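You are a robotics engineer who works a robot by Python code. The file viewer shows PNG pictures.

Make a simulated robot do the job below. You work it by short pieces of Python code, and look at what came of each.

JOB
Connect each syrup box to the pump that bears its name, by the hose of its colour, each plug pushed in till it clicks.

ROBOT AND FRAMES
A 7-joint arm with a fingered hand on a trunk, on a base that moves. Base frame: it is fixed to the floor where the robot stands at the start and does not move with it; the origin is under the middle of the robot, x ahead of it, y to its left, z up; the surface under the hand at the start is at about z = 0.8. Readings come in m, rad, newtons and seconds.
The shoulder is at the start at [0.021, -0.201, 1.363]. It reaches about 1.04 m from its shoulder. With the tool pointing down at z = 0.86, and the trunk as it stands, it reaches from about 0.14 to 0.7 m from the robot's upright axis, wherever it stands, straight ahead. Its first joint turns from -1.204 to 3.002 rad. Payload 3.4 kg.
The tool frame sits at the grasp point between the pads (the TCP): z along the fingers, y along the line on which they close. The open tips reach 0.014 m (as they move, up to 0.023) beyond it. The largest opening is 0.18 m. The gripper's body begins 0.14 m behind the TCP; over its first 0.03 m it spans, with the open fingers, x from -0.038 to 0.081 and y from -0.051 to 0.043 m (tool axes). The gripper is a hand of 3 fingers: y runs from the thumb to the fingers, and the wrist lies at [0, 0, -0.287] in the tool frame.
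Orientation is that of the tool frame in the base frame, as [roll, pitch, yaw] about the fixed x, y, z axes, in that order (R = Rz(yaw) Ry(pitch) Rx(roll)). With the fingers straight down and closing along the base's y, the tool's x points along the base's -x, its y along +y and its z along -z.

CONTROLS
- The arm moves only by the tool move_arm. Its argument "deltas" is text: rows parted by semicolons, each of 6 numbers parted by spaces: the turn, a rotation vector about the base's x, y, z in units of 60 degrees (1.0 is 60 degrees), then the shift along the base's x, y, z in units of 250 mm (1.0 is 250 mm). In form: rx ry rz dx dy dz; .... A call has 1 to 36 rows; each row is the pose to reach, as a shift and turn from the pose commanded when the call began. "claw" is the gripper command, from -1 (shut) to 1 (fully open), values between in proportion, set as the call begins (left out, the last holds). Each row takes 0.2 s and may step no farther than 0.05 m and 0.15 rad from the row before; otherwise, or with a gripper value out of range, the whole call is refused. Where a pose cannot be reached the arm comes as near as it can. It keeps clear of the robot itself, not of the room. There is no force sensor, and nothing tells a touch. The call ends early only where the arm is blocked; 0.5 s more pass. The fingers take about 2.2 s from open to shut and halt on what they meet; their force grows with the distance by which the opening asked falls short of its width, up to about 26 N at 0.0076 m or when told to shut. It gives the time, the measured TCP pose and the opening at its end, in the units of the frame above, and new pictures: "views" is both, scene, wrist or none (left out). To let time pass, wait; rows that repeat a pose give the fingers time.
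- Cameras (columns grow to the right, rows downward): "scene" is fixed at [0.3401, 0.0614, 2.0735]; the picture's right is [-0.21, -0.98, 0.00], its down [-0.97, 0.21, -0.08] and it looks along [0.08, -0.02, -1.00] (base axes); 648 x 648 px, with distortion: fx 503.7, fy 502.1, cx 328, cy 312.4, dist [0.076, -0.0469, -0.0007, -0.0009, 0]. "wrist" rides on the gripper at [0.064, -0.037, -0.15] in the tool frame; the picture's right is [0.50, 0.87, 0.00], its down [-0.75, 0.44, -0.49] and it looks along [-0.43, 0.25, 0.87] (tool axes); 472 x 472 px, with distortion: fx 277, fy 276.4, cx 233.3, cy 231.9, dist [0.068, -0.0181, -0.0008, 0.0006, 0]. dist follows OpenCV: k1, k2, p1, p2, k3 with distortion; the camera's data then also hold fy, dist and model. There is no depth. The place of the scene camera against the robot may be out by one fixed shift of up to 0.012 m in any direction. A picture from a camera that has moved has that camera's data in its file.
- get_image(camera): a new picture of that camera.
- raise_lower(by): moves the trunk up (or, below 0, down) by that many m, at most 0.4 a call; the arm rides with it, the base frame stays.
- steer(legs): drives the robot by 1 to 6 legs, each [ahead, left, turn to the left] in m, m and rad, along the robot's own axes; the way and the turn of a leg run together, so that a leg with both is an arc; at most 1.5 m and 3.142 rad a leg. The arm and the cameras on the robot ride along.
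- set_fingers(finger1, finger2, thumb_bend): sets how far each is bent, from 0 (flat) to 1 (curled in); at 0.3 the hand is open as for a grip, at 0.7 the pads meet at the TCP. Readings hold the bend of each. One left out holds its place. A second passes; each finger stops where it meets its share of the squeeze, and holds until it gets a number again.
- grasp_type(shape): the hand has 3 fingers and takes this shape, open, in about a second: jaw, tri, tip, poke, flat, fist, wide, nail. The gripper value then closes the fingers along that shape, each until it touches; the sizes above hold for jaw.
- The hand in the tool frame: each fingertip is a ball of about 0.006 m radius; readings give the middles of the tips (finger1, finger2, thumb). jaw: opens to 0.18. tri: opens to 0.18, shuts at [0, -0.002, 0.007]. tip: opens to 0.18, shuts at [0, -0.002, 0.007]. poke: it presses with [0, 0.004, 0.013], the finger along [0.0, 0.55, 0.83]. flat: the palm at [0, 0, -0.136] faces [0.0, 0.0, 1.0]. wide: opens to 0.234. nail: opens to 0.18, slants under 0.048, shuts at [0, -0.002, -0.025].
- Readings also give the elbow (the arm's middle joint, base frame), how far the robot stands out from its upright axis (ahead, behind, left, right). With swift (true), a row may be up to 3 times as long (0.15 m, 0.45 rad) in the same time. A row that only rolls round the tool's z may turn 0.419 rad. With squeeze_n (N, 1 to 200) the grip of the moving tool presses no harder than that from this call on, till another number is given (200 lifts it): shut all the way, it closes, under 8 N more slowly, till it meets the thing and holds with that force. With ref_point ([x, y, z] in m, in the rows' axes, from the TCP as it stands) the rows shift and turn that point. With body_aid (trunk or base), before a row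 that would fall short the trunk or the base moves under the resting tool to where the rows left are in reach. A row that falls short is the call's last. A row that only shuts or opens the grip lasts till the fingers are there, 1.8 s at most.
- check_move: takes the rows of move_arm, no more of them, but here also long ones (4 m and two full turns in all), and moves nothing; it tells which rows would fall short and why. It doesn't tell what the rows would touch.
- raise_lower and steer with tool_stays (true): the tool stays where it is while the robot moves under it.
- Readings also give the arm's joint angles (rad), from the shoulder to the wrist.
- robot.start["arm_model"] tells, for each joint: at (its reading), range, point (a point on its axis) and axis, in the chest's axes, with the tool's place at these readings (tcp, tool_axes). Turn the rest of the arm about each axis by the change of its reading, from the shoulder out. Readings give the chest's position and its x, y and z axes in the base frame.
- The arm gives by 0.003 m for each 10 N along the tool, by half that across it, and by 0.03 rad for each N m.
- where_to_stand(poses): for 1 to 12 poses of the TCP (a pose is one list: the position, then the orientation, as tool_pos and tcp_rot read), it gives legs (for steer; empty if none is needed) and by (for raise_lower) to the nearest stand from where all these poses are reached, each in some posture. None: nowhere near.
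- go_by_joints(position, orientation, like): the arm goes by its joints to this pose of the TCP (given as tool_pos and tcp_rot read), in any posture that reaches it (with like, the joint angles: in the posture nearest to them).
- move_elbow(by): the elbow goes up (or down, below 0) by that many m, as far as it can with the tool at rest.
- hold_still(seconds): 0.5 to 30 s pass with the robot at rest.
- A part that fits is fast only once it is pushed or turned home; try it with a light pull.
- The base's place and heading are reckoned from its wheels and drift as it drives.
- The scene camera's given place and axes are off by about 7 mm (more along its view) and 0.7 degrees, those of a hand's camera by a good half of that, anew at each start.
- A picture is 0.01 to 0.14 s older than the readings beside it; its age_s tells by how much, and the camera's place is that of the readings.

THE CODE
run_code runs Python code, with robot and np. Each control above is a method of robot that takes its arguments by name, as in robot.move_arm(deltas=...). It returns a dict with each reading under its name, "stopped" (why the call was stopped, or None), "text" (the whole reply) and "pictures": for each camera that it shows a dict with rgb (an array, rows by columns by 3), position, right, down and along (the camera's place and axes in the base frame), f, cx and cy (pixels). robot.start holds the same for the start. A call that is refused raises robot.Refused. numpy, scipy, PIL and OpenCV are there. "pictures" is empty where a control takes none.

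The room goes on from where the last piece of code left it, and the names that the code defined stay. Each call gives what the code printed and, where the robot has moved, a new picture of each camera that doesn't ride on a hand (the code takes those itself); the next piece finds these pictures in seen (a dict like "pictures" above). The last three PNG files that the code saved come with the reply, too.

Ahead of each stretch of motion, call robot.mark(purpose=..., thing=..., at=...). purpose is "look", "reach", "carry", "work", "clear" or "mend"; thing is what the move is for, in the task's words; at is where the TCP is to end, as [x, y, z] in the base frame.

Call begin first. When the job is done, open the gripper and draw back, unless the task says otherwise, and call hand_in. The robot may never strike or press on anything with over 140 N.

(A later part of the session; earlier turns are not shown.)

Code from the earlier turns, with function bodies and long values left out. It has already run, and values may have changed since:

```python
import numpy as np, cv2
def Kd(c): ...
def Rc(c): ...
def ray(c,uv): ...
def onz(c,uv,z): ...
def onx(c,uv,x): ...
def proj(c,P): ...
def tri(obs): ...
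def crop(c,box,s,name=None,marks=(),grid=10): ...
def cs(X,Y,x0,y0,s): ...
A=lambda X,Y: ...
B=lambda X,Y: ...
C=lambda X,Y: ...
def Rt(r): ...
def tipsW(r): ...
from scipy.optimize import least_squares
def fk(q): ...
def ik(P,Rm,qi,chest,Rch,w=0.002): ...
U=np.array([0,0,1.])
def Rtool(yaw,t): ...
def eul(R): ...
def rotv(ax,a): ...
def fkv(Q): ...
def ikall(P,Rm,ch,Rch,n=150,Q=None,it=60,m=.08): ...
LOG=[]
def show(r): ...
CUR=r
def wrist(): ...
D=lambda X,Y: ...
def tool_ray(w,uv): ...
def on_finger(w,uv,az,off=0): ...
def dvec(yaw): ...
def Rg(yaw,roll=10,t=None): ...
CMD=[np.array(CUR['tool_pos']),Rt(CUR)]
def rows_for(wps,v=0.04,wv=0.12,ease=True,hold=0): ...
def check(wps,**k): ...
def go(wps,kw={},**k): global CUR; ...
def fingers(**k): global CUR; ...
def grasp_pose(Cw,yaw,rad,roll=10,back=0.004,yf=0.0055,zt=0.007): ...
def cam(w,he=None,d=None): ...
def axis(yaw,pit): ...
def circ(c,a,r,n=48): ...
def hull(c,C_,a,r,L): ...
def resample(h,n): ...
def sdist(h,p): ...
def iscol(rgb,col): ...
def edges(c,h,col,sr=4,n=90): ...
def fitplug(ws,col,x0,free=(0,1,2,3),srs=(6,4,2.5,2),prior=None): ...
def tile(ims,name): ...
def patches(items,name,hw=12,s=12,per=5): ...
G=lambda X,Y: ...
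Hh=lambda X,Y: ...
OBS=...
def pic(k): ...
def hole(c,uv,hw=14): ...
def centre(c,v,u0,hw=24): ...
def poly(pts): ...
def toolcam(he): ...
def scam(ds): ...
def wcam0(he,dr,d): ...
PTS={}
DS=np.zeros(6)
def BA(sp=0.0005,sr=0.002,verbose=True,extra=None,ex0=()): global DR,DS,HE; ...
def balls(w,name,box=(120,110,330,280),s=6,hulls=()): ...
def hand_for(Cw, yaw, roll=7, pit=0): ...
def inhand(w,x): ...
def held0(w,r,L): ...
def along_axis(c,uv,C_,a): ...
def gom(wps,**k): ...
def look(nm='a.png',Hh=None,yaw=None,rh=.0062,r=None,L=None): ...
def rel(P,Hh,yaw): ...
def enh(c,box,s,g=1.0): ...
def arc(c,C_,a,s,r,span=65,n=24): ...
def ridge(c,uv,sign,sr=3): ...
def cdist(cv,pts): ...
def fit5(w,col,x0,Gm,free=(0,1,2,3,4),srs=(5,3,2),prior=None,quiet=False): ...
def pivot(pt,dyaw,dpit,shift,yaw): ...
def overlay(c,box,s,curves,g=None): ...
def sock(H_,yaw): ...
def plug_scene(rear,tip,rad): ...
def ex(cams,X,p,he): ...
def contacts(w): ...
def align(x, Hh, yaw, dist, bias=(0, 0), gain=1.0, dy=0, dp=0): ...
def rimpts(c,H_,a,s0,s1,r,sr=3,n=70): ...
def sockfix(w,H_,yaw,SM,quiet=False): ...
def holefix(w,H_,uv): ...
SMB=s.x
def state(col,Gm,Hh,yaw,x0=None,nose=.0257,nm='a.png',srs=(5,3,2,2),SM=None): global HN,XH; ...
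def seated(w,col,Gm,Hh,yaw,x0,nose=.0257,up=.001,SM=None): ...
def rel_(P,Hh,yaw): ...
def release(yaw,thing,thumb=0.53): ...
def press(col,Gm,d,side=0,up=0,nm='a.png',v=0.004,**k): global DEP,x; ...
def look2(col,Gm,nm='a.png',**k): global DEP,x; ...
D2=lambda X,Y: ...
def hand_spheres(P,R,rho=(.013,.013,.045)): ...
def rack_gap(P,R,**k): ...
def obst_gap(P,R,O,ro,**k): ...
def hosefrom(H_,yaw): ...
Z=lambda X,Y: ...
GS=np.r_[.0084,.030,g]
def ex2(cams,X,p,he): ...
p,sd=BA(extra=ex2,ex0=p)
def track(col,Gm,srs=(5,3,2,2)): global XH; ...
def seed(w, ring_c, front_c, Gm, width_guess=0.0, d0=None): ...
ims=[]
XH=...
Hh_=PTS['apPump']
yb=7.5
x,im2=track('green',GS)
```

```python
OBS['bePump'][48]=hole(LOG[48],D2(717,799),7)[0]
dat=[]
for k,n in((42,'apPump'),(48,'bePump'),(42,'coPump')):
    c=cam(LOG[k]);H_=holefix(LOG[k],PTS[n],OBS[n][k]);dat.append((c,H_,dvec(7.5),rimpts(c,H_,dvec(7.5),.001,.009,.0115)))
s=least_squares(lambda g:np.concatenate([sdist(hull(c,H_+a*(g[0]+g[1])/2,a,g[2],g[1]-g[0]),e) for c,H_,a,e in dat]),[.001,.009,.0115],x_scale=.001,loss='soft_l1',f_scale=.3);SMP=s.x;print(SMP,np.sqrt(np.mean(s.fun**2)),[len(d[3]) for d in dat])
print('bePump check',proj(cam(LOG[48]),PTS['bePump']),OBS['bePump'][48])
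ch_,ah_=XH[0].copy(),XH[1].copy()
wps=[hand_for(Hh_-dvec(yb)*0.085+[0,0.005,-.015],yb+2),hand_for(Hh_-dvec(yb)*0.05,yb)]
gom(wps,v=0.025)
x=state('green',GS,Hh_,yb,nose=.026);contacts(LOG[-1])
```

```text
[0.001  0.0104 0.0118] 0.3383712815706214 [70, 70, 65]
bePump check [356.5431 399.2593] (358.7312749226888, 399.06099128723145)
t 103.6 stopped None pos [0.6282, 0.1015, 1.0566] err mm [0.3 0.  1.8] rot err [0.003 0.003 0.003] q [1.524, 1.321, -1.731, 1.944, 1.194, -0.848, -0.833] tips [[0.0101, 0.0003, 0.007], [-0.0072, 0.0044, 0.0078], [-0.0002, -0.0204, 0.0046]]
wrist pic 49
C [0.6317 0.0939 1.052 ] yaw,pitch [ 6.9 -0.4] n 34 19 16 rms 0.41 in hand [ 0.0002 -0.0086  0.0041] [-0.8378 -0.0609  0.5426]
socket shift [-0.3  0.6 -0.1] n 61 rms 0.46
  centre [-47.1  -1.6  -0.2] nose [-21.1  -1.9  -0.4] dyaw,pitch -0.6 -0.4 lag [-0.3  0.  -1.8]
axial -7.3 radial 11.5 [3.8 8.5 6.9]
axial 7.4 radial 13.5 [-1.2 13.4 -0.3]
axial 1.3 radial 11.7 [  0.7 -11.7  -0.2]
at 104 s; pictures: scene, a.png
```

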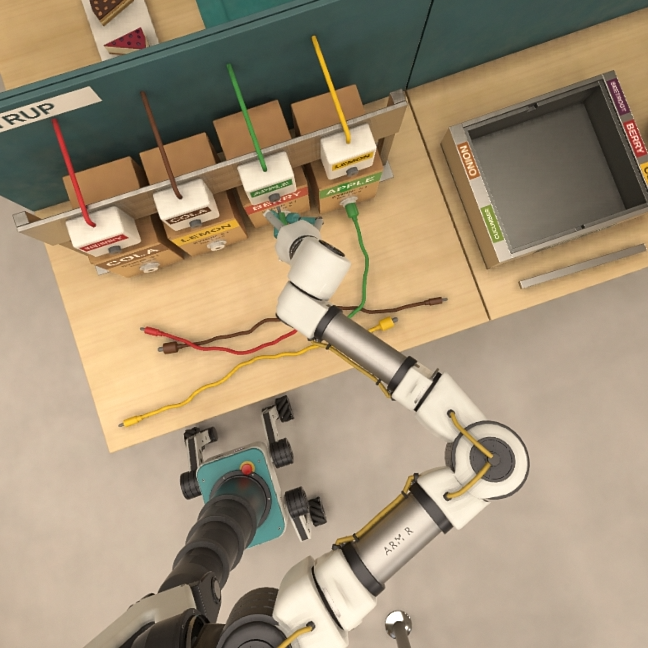

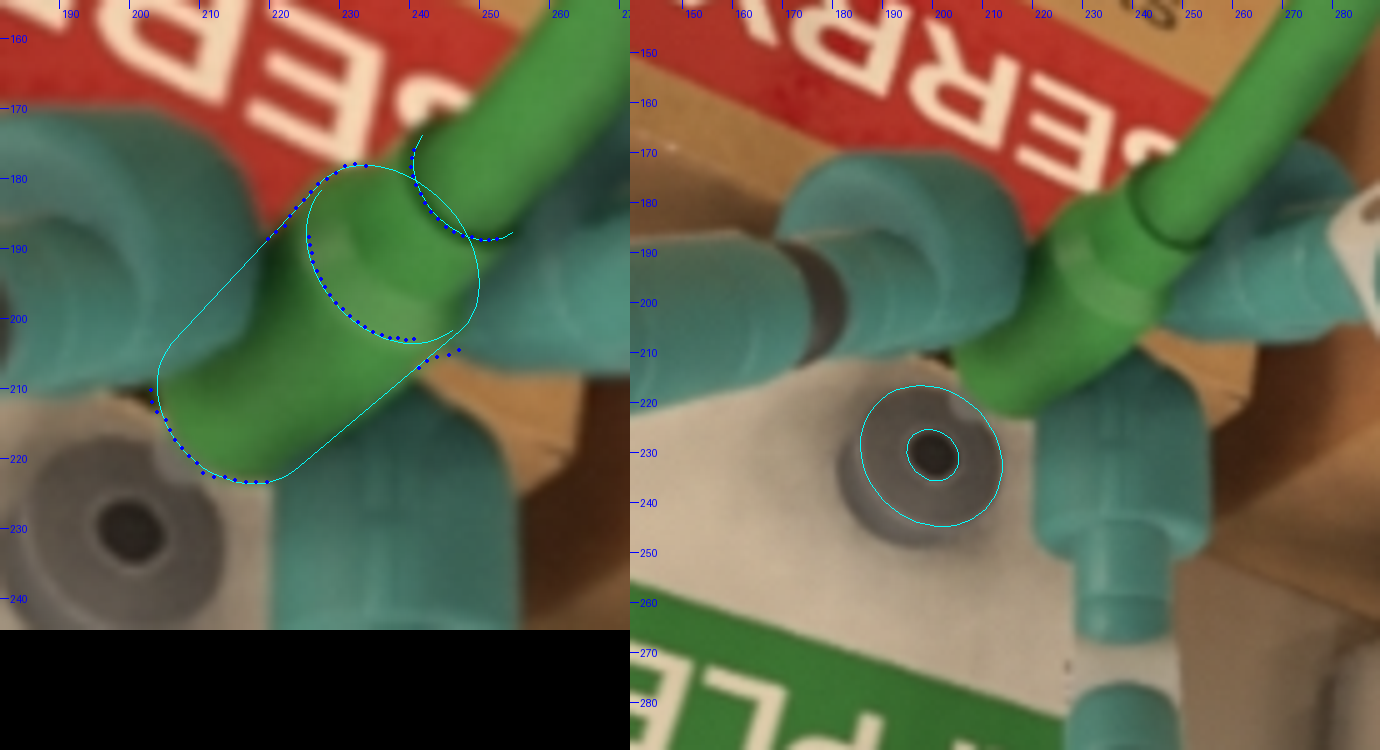

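```python
OBS['apPump'][49]=hole(LOG[49],(200,230.4),10)[0]
robot.mark(purpose='work',thing='small plug of the green hose into the APPLE pump',at=[float(v) for v in CMD[0]+dvec(yb)*.032])
wa=align(x,HN,yb,0.039,bias=(.0002,0));wb=align(x,HN,yb,0.031,bias=(.0002,0))
go([wa,wb],v=0.006)
x=state('green',GS,Hh_,yb,nose=.026)
```

```text
t 105.1 stopped None pos [0.6429, 0.1042, 1.0562] err mm [-0.6 -1.1  1.2] rot err [ 0.001 -0.005  0.001] q [1.517, 1.288, -1.724, 1.899, 1.201, -0.834, -0.852] tips [[0.01, -0.0003, 0.0066], [-0.0072, 0.0044, 0.0078], [-0.0002, -0.0204, 0.0046]]
wrist pic 50
C [0.6458 0.0961 1.0524] yaw,pitch [7.3 2.7] n 34 21 16 rms 0.28 in hand [ 0.0004 -0.0089  0.003 ] [-0.8583 -0.0571  0.5099]
socket shift [-0.6  0.3 -0.9] n 28 rms 0.31
  centre [-32.5  -1.    0.9] nose [-6.5 -1.1  2.1] dyaw,pitch -0.2 2.7 lag [ 0.8  1.  -1.2]
at 105 s; pictures: scene, a.png
```

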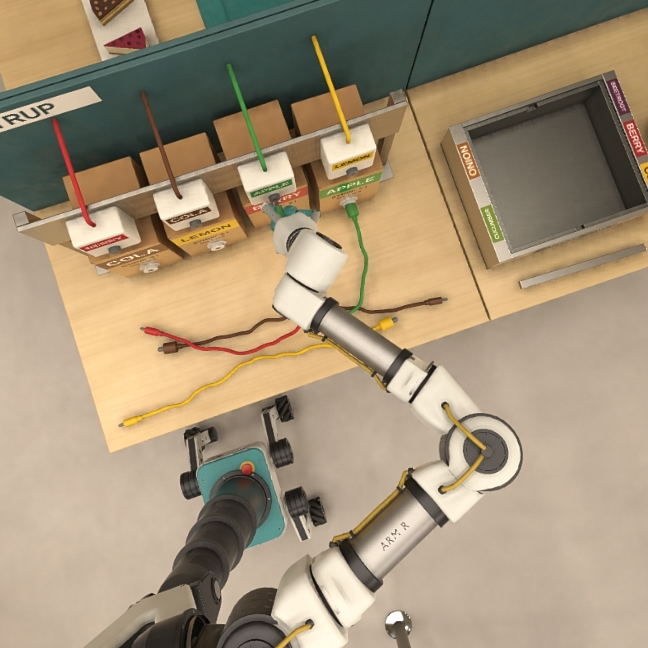

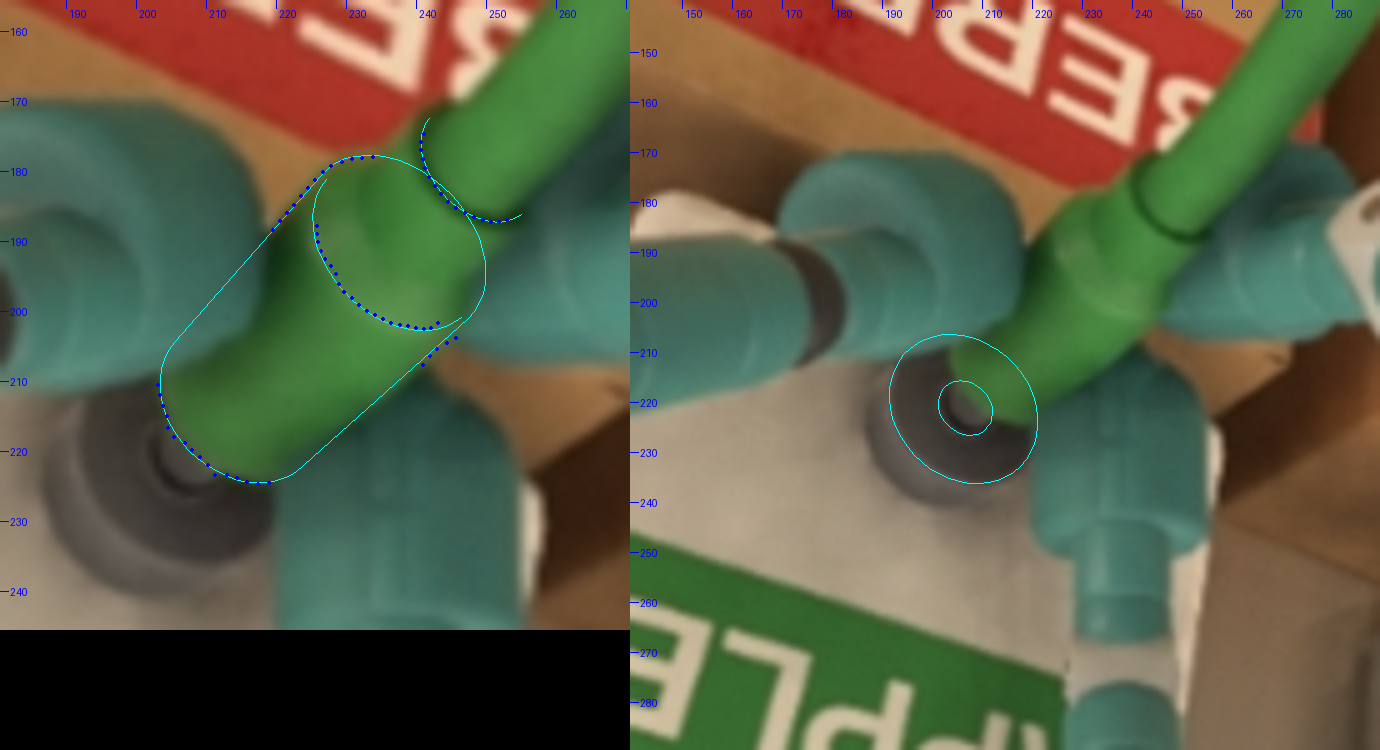

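```python
wa=align(x,HN,yb,0.0315,bias=(0,.0006),dp=-.5);wb=(wa[0]+dvec(yb)*.008,wa[1])
go([wa,wb],v=0.003,wv=.03,ease=False)
x=state('green',GS,Hh_,yb,nose=.026)
```

```text
t 106.6 stopped None pos [0.649, 0.1056, 1.056] err mm [-3.4 -1.8  1.3] rot err [ 0.005  0.001 -0.005] q [1.536, 1.237, -1.712, 1.834, 1.29, -0.901, -0.899] tips [[0.011, -0.0019, 0.008], [-0.0049, 0.004, 0.0071], [0.0005, -0.0211, 0.005]]
wrist pic 51
C [0.65   0.0962 1.0522] yaw,pitch [7.8 4.8] n 33 21 16 rms 0.27 in hand [ 0.0019 -0.0099  0.0019] [-0.9039 -0.0338  0.4263]
socket shift [-0.2  0.  -0.3] n 30 rms 0.58
  centre [-28.8  -1.2   0.1] nose [-2.8 -1.   2.3] dyaw,pitch 0.3 4.8 lag [ 3.6  1.4 -1.3]
at 107 s; pictures: scene, a.png
```

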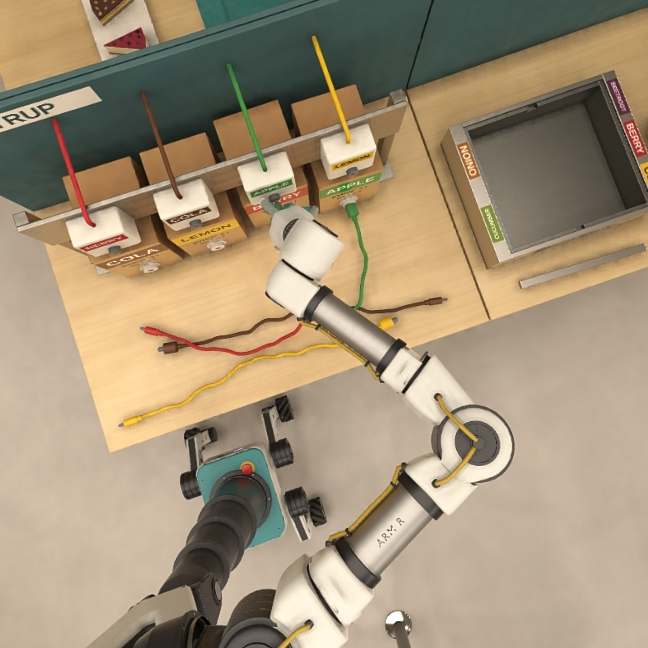

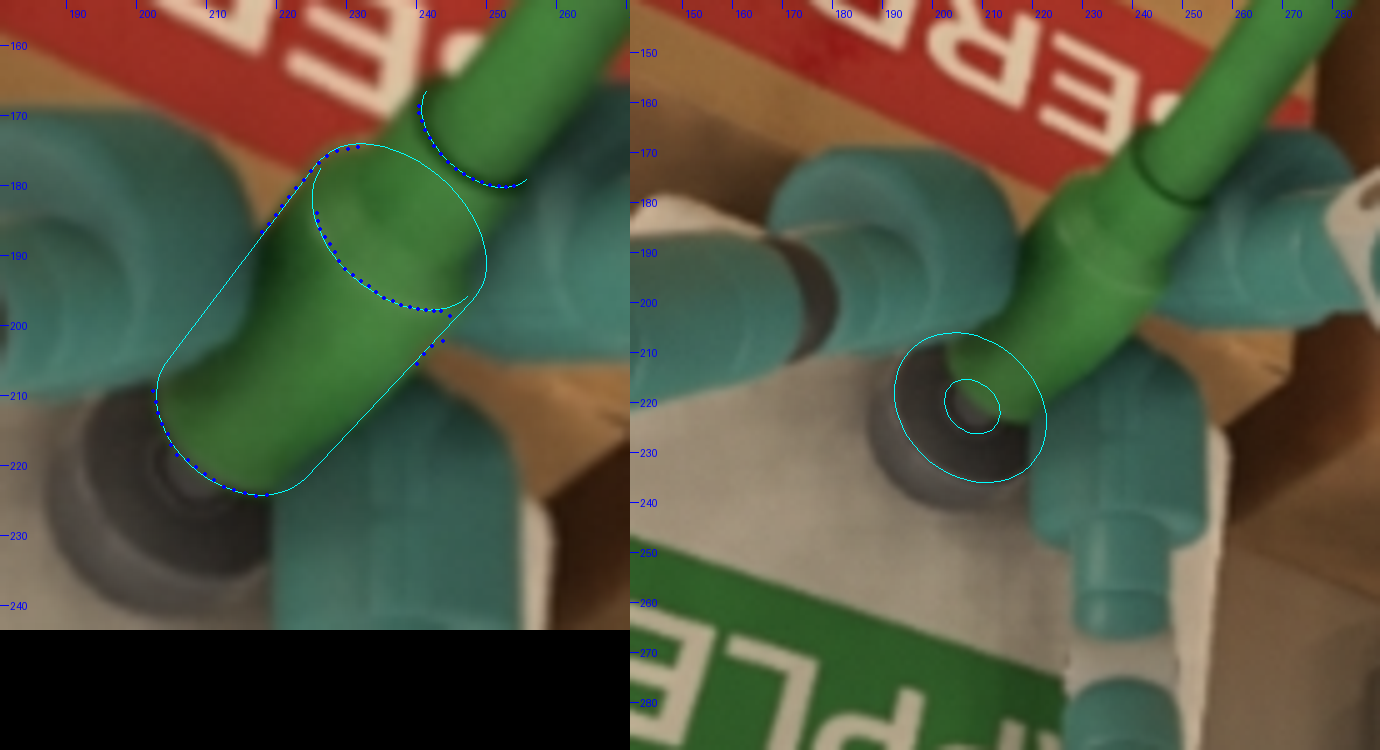

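```python
SC={51:seen['scene']}
p,sd=BA(extra=ex2,ex0=p,verbose=False);print([PTS[n] for n in('lePump','apPump','coPump','bePump')])
def enh2(c,box,s,lo,hi):
    c=dict(c);c['rgb']=(np.clip((c['rgb'].astype(float)-lo)/(hi-lo),0,1)*255).astype(np.uint8);return crop(c,box,s,grid=5)
tile([enh2(LOG[k],(188,205,226,243),16,20,110) for k in(49,50,51)],'a.png')
crop(SC[51],(255,180,305,230),16,'b.png')
```

```text
cost 51.8 nres 569 npar 189 
HE [-0.0024 -0.0027 -0.0039  0.0049  0.0045  0.0039] sd [0.0011 0.0007 0.0023 0.0016 0.0022 0.0017] 
DS [ 0.0003  0.0008 -0.0013 -0.0049 -0.0025  0.0083] DR [ 0.0031 -0.0007  0.0049]
S rms 0.42  [('beBR', array([-0.5,  1.6])), ('coLabLB', array([-0. , -1.4]))]
W rms 0.26  []
0 rms 0.42 [ 0.0004  0.0005  0.0003  0.0014 -0.0022  0.0001] [('onionA', array([-0.4, -1.3]))]
1 rms 0.17 [-0.0004 -0.0004  0.0002  0.      0.0002 -0.0001] []
2 rms 0.2 [-0.0002 -0.0007 -0.0003  0.0002 -0.0001 -0.0001] []
3 rms 0.14 [ 0.0004  0.0007 -0.     -0.0003  0.0002  0.0002] []
4 rms 0.26 [-0.0001 -0.0001  0.0005 -0.0014 -0.0013  0.0006] []
13 rms 0.33 [-0.0002  0.0001  0.0001 -0.0001  0.0001  0.0011] []
17 rms 0.03 [-0.0001  0.     -0.0001  0.      0.0001  0.    ] []
39 rms 0.3 [ 0.0001 -0.0001 -0.0001 -0.0006  0.0002  0.0006] []
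42 rms 0.25 [-0.0003  0.0002 -0.0007 -0.0012  0.0011 -0.0005] []
48 rms 0.42 [ 0.0003 -0.0001  0.0001  0.0005  0.0004 -0.0016] []
49 rms 0.15 [ 0.0001 -0.0002  0.     -0.     -0.     -0.0001] []
[array([ 0.7008, -0.0673,  1.0508]), array([0.6784, 0.1012, 1.0508]), array([0.6559, 0.2696, 1.0508]), array([0.6334, 0.4381, 1.0508])]
at 107 s; pictures: a.png, b.png
```

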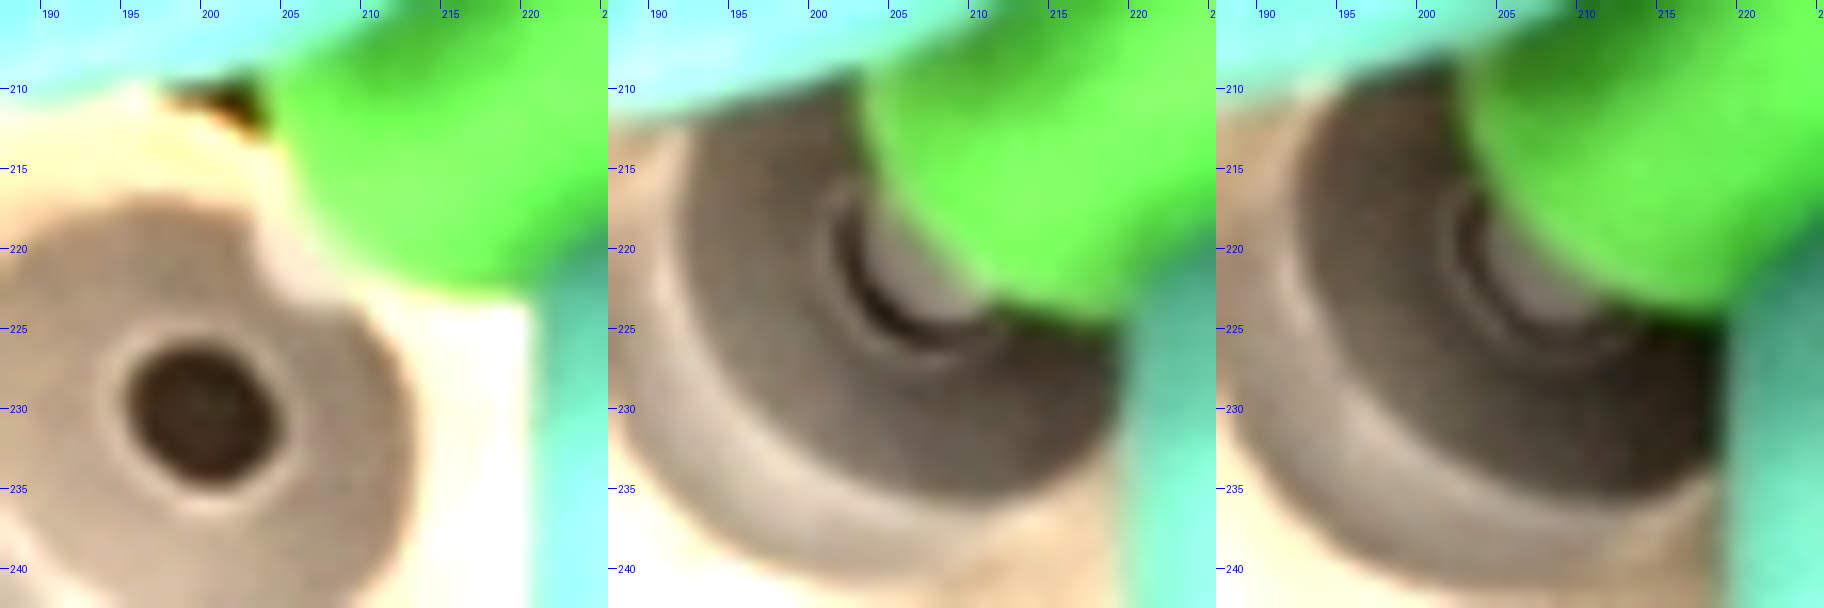

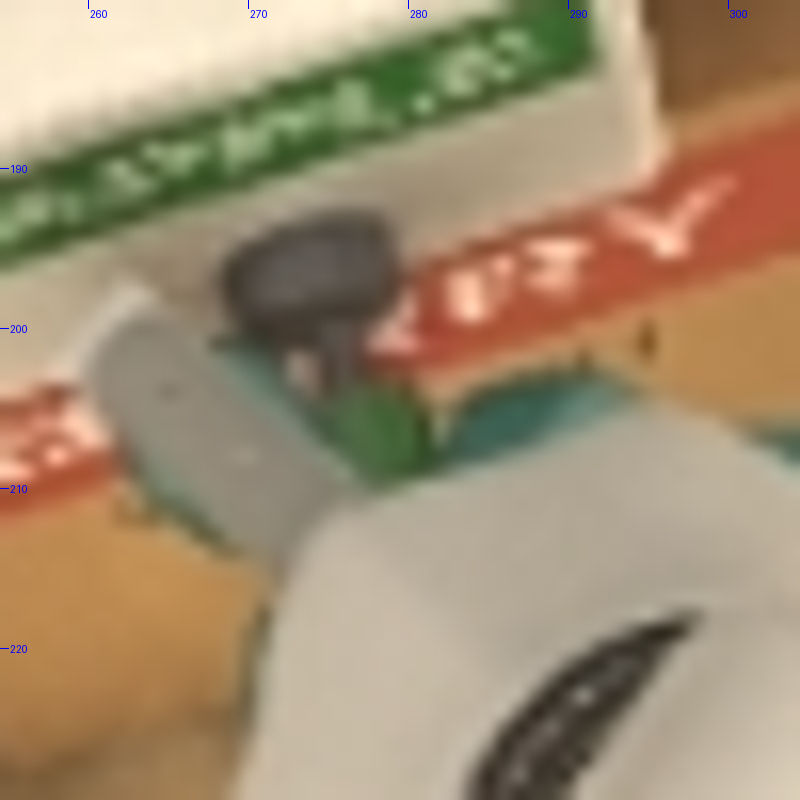

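```python
Hh_=PTS['apPump']
go([(CMD[0]+U*0.003-dvec(yb+90)*.0005,CMD[1]),(CMD[0]+U*0.0033-dvec(yb+90)*.0005+dvec(yb)*.003,CMD[1])],v=0.0015,ease=False)
x=state('green',GS,Hh_,yb,nose=.026)
```

```text
t 107.9 stopped None pos [0.6515, 0.1056, 1.0584] err mm [-4.  -1.7  0.4] rot err [ 0.005  0.003 -0.005] q [1.539, 1.232, -1.707, 1.824, 1.302, -0.906, -0.911] tips [[0.011, -0.0019, 0.008], [-0.0051, 0.003, 0.0081], [0.0005, -0.0211, 0.005]]
wrist pic 52
C [0.6539 0.0965 1.0521] yaw,pitch [7.6 1.4] n 32 22 16 rms 0.26 in hand [ 0.0019 -0.0101  0.0048] [-0.8777 -0.0441  0.4771]
socket shift [-0.5  0.  -0.7] n 29 rms 0.34
  centre [-24.4  -1.4   2. ] nose [ 1.6 -1.3  2.6] dyaw,pitch 0.1 1.4 lag [ 4.2  1.2 -0.4]
at 108 s; pictures: scene, a.png
```

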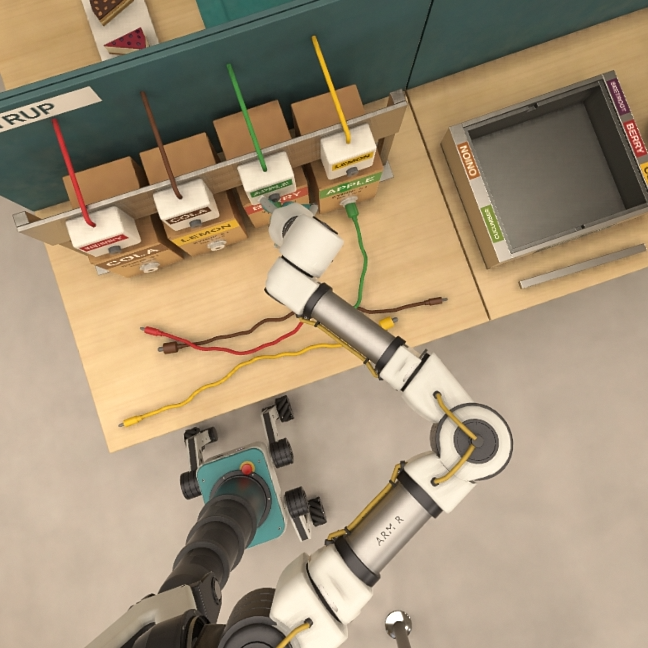

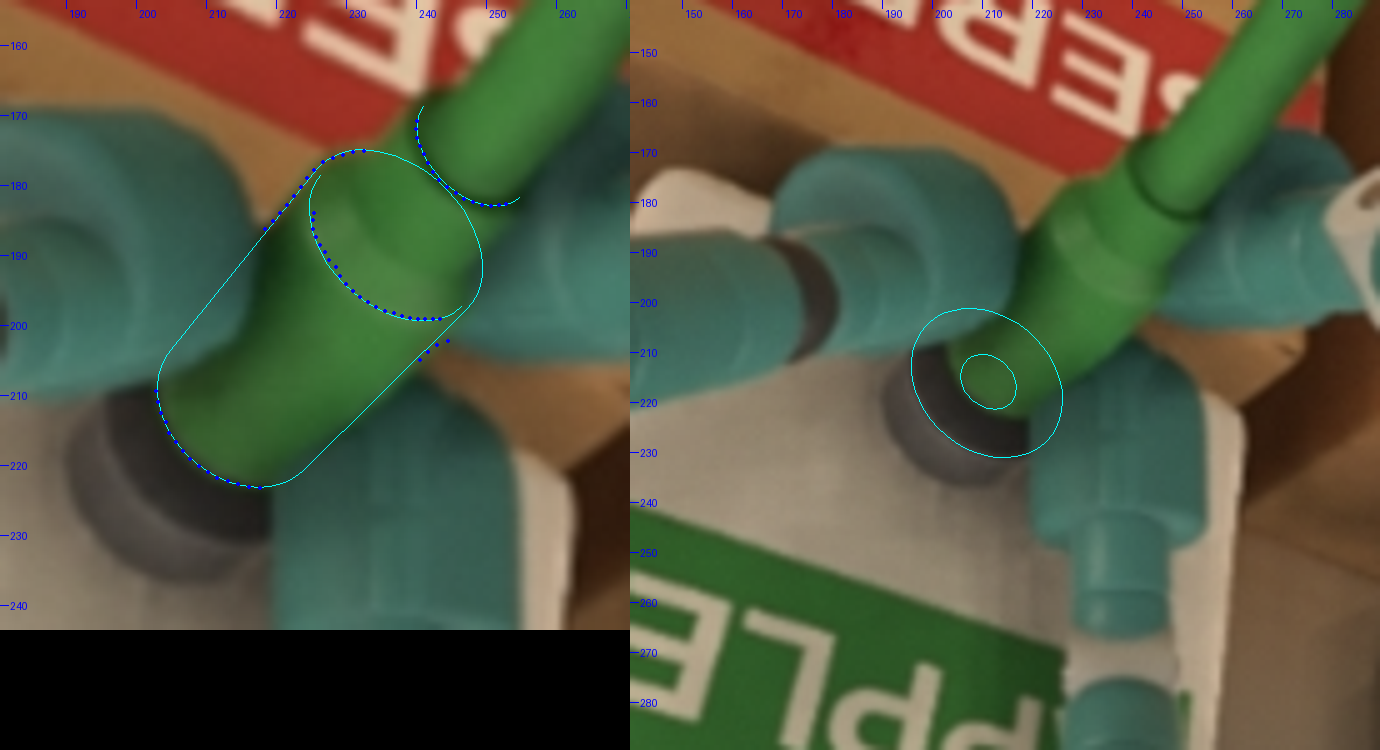

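```python
def seated(w,col,Gm,Hh,yaw,x0,nose=None,up=None,SM=None):
    big=Gm[0]>.011;nose=.0257 if big else .026;tg=[0,.001] if big else [-.0012,.0024]
    H_=sockfix(w,Hh,yaw,SMB if big else SMP,True)
    pr=lambda z:(rel_(z[:3]+axis(z[3],z[4])*nose,H_,yaw)[1:]-tg)/.00003
    x,im=fit5(w,col,x0,Gm,srs=(3,2,1.5),prior=pr,quiet=True);return x,H_,im
x[:3]+=dvec(yb)*.004
press('green',GS,0.010,side=-0.0005,up=0.001,v=0.003,nose=.026);contacts(LOG[-1])
```

```text
t 109.1 stopped None pos [0.6575, 0.1058, 1.0596] err mm [-7.9 -2.3  0.6] rot err [ 0.003  0.01  -0.007] q [1.541, 1.21, -1.702, 1.792, 1.319, -0.916, -0.925] tips [[0.0131, -0.0007, 0.0083], [-0.0016, 0.0031, 0.0072], [0.0005, -0.0211, 0.005]]
wrist pic 53
C [0.6563 0.0961 1.0526] yaw,pitch [8.8 0.4] n 28 22 16 rms 0.24 in hand [ 0.0054 -0.0101  0.0035] [-0.8718 -0.0223  0.4893]
socket shift [-0.3 -0.2 -0.7] n 24 rms 0.28
  centre [-22.3  -1.9   2.5] nose [ 3.7 -1.3  2.7] dyaw,pitch 1.3 0.4 lag [ 8.2  1.3 -0.6]
  SEATED [-21.8  -1.8   2.2] [8.7 0.5]
axial -4.6 radial 12.3 [3.7 9.3 7. ]
axial 7.6 radial 13.4 [-0.4 13.4 -0. ]
axial 5.2 radial 10.9 [ -0.3 -10.8  -1.1]
at 109 s; pictures: scene, a.png
```

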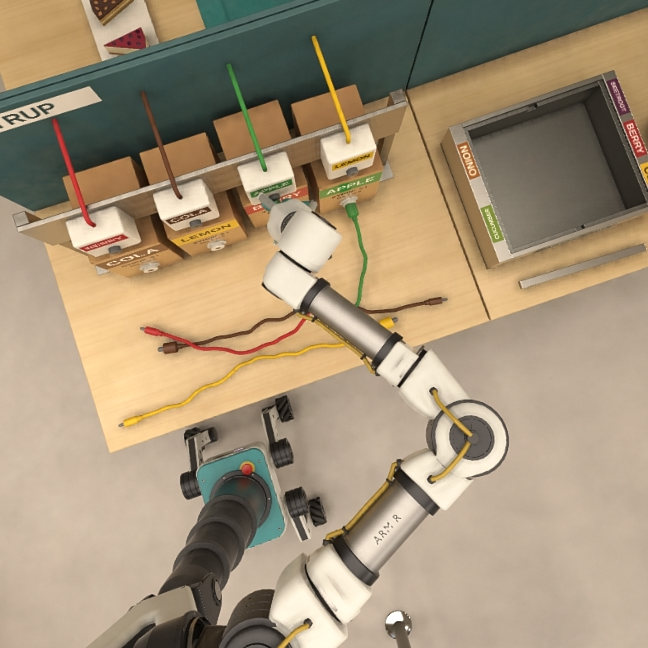

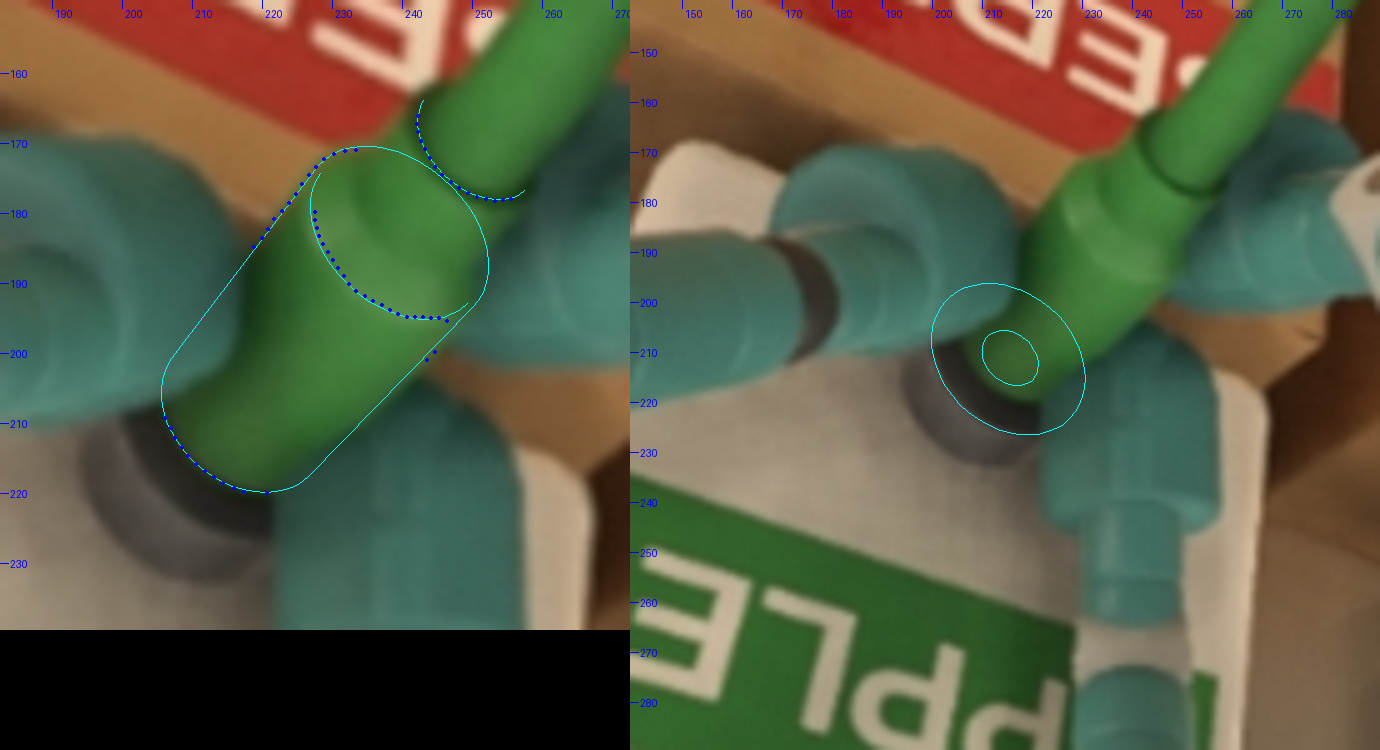

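```python
import inspect
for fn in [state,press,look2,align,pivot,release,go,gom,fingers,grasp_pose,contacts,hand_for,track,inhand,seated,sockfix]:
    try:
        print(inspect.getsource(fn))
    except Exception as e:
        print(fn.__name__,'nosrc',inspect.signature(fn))
print(CUR.keys())
w=robot.get_image(camera='wrist')
print(type(w), w.keys())
```

```text
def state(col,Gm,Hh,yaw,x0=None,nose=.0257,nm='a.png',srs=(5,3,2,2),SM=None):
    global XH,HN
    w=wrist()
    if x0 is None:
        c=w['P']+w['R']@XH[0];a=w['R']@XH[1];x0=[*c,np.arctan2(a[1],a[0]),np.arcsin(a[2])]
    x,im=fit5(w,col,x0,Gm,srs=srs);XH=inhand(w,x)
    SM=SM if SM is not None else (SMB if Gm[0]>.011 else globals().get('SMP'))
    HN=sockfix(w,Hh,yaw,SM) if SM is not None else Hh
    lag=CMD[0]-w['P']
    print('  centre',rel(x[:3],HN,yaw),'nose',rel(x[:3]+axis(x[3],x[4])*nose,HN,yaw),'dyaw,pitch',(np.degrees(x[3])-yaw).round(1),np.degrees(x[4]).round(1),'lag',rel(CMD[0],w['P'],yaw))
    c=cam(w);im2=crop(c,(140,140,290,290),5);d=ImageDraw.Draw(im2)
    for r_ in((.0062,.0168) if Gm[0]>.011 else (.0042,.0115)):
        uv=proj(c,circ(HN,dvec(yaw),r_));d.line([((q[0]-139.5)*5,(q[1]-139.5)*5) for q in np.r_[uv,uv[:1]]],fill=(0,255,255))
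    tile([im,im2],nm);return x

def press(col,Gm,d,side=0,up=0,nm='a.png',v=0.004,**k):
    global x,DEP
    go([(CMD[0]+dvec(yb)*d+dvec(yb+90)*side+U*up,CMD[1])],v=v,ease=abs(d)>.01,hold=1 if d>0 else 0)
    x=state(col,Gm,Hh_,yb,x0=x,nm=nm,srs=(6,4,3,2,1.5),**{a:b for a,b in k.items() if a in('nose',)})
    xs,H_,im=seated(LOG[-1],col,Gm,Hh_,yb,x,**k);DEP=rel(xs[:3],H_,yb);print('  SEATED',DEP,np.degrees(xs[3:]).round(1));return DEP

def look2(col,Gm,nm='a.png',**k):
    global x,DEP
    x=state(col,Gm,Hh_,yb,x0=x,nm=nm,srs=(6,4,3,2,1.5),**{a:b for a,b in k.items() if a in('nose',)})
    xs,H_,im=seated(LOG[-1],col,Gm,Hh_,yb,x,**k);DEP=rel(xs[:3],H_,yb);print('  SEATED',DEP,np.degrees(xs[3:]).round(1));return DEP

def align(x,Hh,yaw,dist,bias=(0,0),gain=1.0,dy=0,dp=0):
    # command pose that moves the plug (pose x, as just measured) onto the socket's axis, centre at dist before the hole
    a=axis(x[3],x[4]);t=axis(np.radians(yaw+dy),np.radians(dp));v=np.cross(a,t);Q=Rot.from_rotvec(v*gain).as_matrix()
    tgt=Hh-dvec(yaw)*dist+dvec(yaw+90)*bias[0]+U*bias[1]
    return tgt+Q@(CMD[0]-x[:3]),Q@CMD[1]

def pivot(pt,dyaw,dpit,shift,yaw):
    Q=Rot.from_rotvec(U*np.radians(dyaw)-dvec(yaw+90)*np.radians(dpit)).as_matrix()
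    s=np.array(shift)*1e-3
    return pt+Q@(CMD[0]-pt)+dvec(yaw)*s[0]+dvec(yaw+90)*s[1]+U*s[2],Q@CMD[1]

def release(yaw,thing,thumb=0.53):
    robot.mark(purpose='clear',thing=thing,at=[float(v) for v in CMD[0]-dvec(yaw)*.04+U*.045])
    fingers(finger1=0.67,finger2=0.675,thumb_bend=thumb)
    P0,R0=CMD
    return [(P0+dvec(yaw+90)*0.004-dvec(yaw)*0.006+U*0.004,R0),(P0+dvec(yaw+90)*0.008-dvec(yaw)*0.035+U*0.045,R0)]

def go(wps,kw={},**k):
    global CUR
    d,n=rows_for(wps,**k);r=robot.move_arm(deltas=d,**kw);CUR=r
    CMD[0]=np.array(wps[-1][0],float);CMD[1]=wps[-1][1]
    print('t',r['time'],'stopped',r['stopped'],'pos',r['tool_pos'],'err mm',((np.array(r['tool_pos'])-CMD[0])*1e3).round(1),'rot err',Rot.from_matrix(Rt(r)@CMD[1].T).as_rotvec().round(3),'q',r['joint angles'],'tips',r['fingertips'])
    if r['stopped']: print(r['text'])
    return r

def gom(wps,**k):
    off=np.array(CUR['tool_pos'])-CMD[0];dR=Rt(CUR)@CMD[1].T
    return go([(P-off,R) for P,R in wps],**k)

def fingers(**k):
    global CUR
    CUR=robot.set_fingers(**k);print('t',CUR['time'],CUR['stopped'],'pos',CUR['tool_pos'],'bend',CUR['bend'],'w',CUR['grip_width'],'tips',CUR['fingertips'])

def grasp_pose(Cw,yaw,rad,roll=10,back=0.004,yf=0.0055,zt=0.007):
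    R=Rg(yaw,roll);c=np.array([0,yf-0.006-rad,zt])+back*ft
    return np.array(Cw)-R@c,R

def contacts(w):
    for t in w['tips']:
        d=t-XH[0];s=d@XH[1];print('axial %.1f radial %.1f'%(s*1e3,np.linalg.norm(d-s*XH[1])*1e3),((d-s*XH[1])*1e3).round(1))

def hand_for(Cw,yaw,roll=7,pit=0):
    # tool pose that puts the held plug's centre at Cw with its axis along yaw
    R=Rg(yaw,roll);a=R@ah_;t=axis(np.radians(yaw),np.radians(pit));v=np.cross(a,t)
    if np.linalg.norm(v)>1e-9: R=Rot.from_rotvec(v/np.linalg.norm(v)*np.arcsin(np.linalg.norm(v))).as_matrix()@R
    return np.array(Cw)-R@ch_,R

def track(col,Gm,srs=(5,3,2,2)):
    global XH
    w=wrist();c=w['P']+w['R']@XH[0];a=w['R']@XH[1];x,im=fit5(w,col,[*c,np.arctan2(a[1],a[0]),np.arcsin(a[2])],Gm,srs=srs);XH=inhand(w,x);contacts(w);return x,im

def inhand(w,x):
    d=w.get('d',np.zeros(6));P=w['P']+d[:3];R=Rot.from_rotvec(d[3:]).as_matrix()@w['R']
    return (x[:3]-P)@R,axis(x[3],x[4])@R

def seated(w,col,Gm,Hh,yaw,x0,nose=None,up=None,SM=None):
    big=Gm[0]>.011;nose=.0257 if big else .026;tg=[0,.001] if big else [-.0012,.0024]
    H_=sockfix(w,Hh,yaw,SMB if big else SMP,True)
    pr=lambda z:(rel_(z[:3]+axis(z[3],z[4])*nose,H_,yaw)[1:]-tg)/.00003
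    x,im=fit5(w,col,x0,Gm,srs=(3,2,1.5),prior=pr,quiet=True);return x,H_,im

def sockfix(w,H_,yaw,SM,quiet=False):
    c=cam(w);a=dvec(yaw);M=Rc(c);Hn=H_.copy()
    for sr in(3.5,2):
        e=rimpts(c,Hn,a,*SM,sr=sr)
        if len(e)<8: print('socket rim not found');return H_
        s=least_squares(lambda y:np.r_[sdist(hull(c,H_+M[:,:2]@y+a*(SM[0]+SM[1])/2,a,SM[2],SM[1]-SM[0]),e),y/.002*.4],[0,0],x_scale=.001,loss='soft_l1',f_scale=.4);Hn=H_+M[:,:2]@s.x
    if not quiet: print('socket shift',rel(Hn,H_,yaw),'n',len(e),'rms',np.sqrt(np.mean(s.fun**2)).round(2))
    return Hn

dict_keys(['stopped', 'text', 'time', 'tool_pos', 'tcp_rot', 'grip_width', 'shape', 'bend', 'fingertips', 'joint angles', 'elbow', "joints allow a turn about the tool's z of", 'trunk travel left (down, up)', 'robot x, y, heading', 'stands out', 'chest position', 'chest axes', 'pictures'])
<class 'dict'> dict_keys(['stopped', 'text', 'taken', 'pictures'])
at 109 s; pictures: none, as the robot has not moved
```

```python
d=look2('green',GS,nose=.026)
w=LOG[-1]
contacts(w)
c=cam(w)
crop(c,(0,0,472,472),2,'b.png')
print(CUR['bend'],CUR['fingertips'],CMD[0],CUR['tool_pos'])
sc=scam(DS)
crop(sc,(200,80,420,300),4,'c.png')
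```

```text
wrist pic 54
C [0.6556 0.0958 1.0532] yaw,pitch [9.1 0.1] n 30 22 16 rms 0.26 in hand [ 0.0057 -0.0102  0.0026] [-0.8692 -0.0177  0.4941]
socket shift [-0.3 -0.2 -0.7] n 23 rms 0.22
  centre [-23.   -2.1   3.1] nose [ 3.  -1.3  3.1] dyaw,pitch 1.6 0.1 lag [ 8.2  1.3 -0.6]
  SEATED [-21.8  -1.8   2.2] [8.7 0.5]
axial -3.8 radial 12.7 [4.1 9.4 7.5]
axial 8.4 radial 13.5 [-0.  13.4  0.4]
axial 5.9 radial 10.8 [ -0.1 -10.8  -0.5]
[0.68, 0.71, 0.61] [[0.0131, -0.0007, 0.0083], [-0.0016, 0.0031, 0.0072], [0.0005, -0.0211, 0.005]] [0.6654 0.1081 1.059 ] [0.6575, 0.1058, 1.0596]
at 109 s; pictures: a.png, b.png, c.png
```

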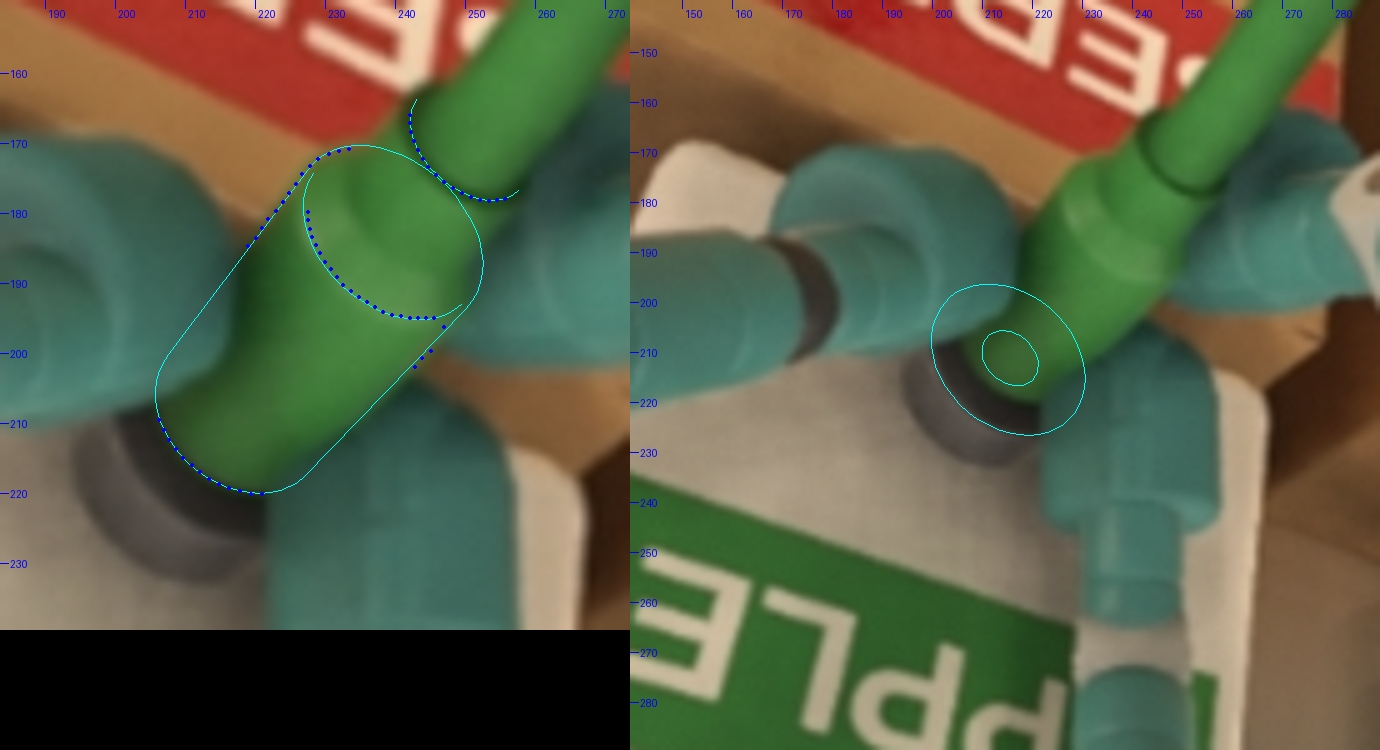

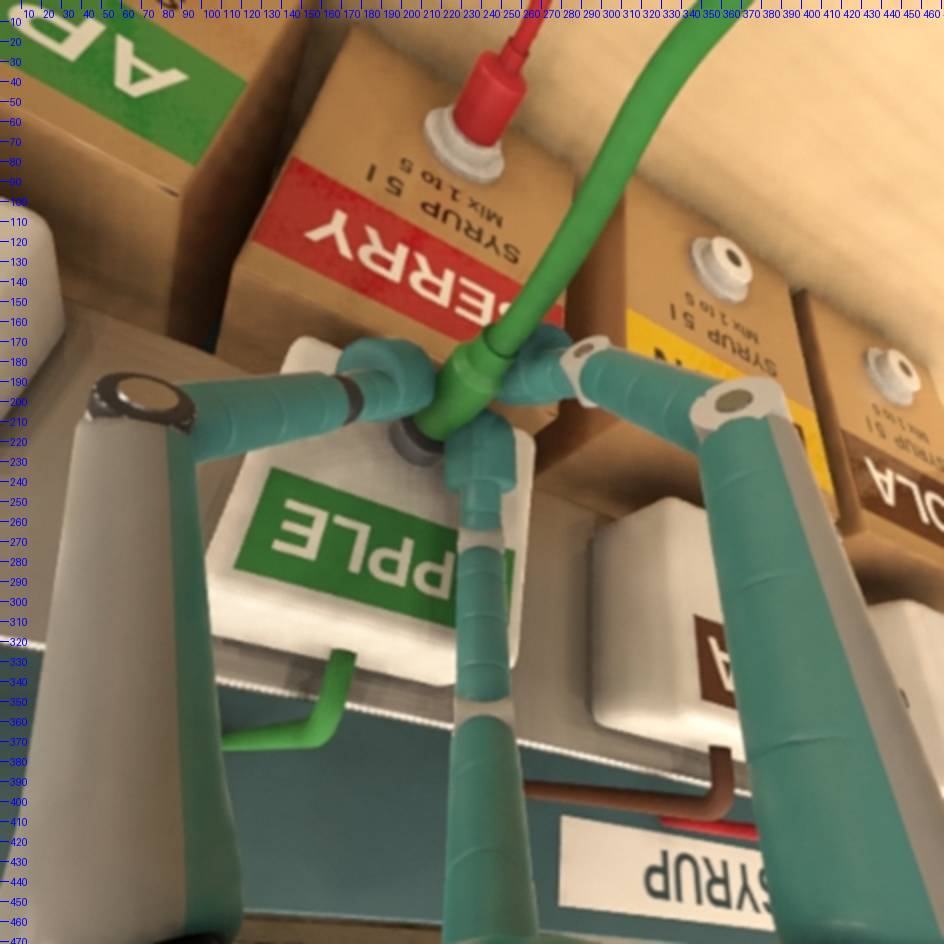

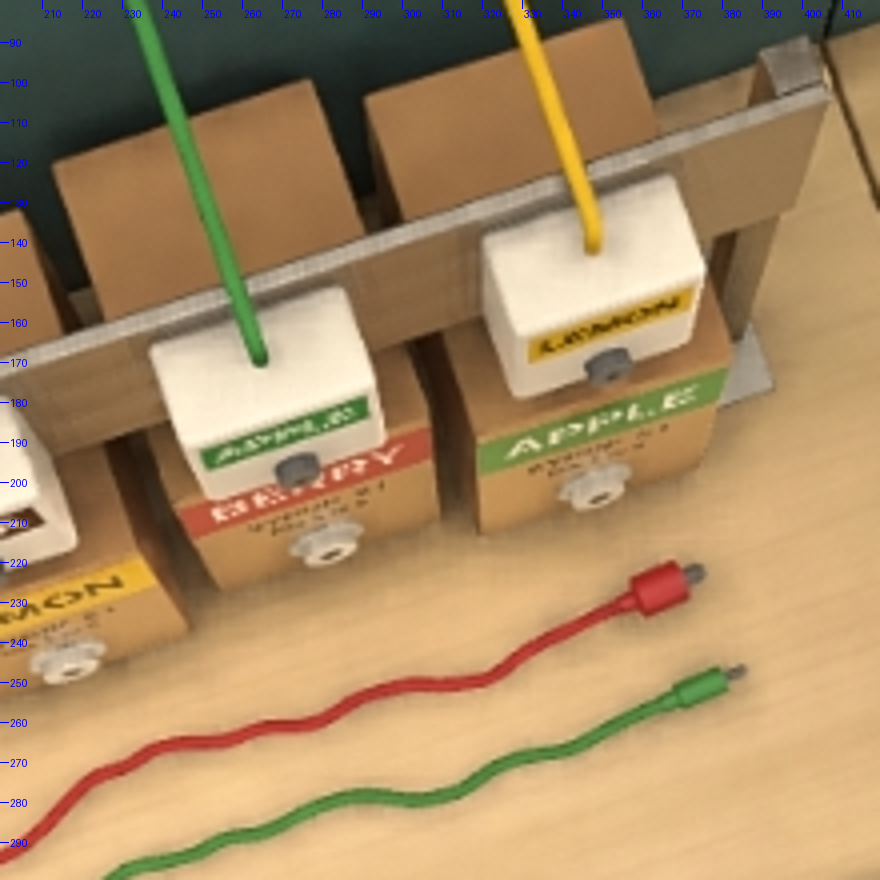

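```python
def snow():
    c=scam(DS);c['rgb']=robot.get_image(camera='scene')['pictures']['scene']['rgb'];return c
sc=snow()
print(rack_gap(np.array(CUR['tool_pos']),Rt(CUR)))
S,r=hand_spheres(np.array(CUR['tool_pos']),Rt(CUR))
for s_,r_ in zip(S,r): 
    q=rel(s_,PTS['apPump'],7.5)
    if q[0]>-25: print(q,r_)
crop(sc,(0,0,648,648),2,'a.png',grid=20)
crop(sc,(220,140,340,260),8,'b.png')
```

```text
(np.float64(-0.0084), np.float64(0.2404))
[-7.2 14.4  9.2] 0.006
[-6.3 15.4 12.4] 0.00725
[-5.4 16.5 15.7] 0.0085
[-4.5 17.5 19. ] 0.00975
[-3.6 18.5 22.3] 0.011
[-3.3 19.7 29.3] 0.01025
[-3.  21.  36.4] 0.0095
[-2.7 22.2 43.4] 0.00875
[-2.5 23.5 50.4] 0.008
[-5.  24.  62.4] 0.00875
[-7.6 24.5 74.4] 0.0095
[-10.1  25.   86.4] 0.01025
[-12.7  25.5  98.4] 0.011
[-14.6 -36.3  -2.9] 0.006
[-15.6 -38.1  -1.2] 0.00725
[-16.7 -39.9   0.6] 0.0085
[-17.7 -41.7   2.3] 0.00975
[-18.7 -43.5   4. ] 0.011
[-21.5 -45.7   8.8] 0.01025
[-24.3 -48.   13.6] 0.0095
at 109 s; pictures: a.png, b.png
```

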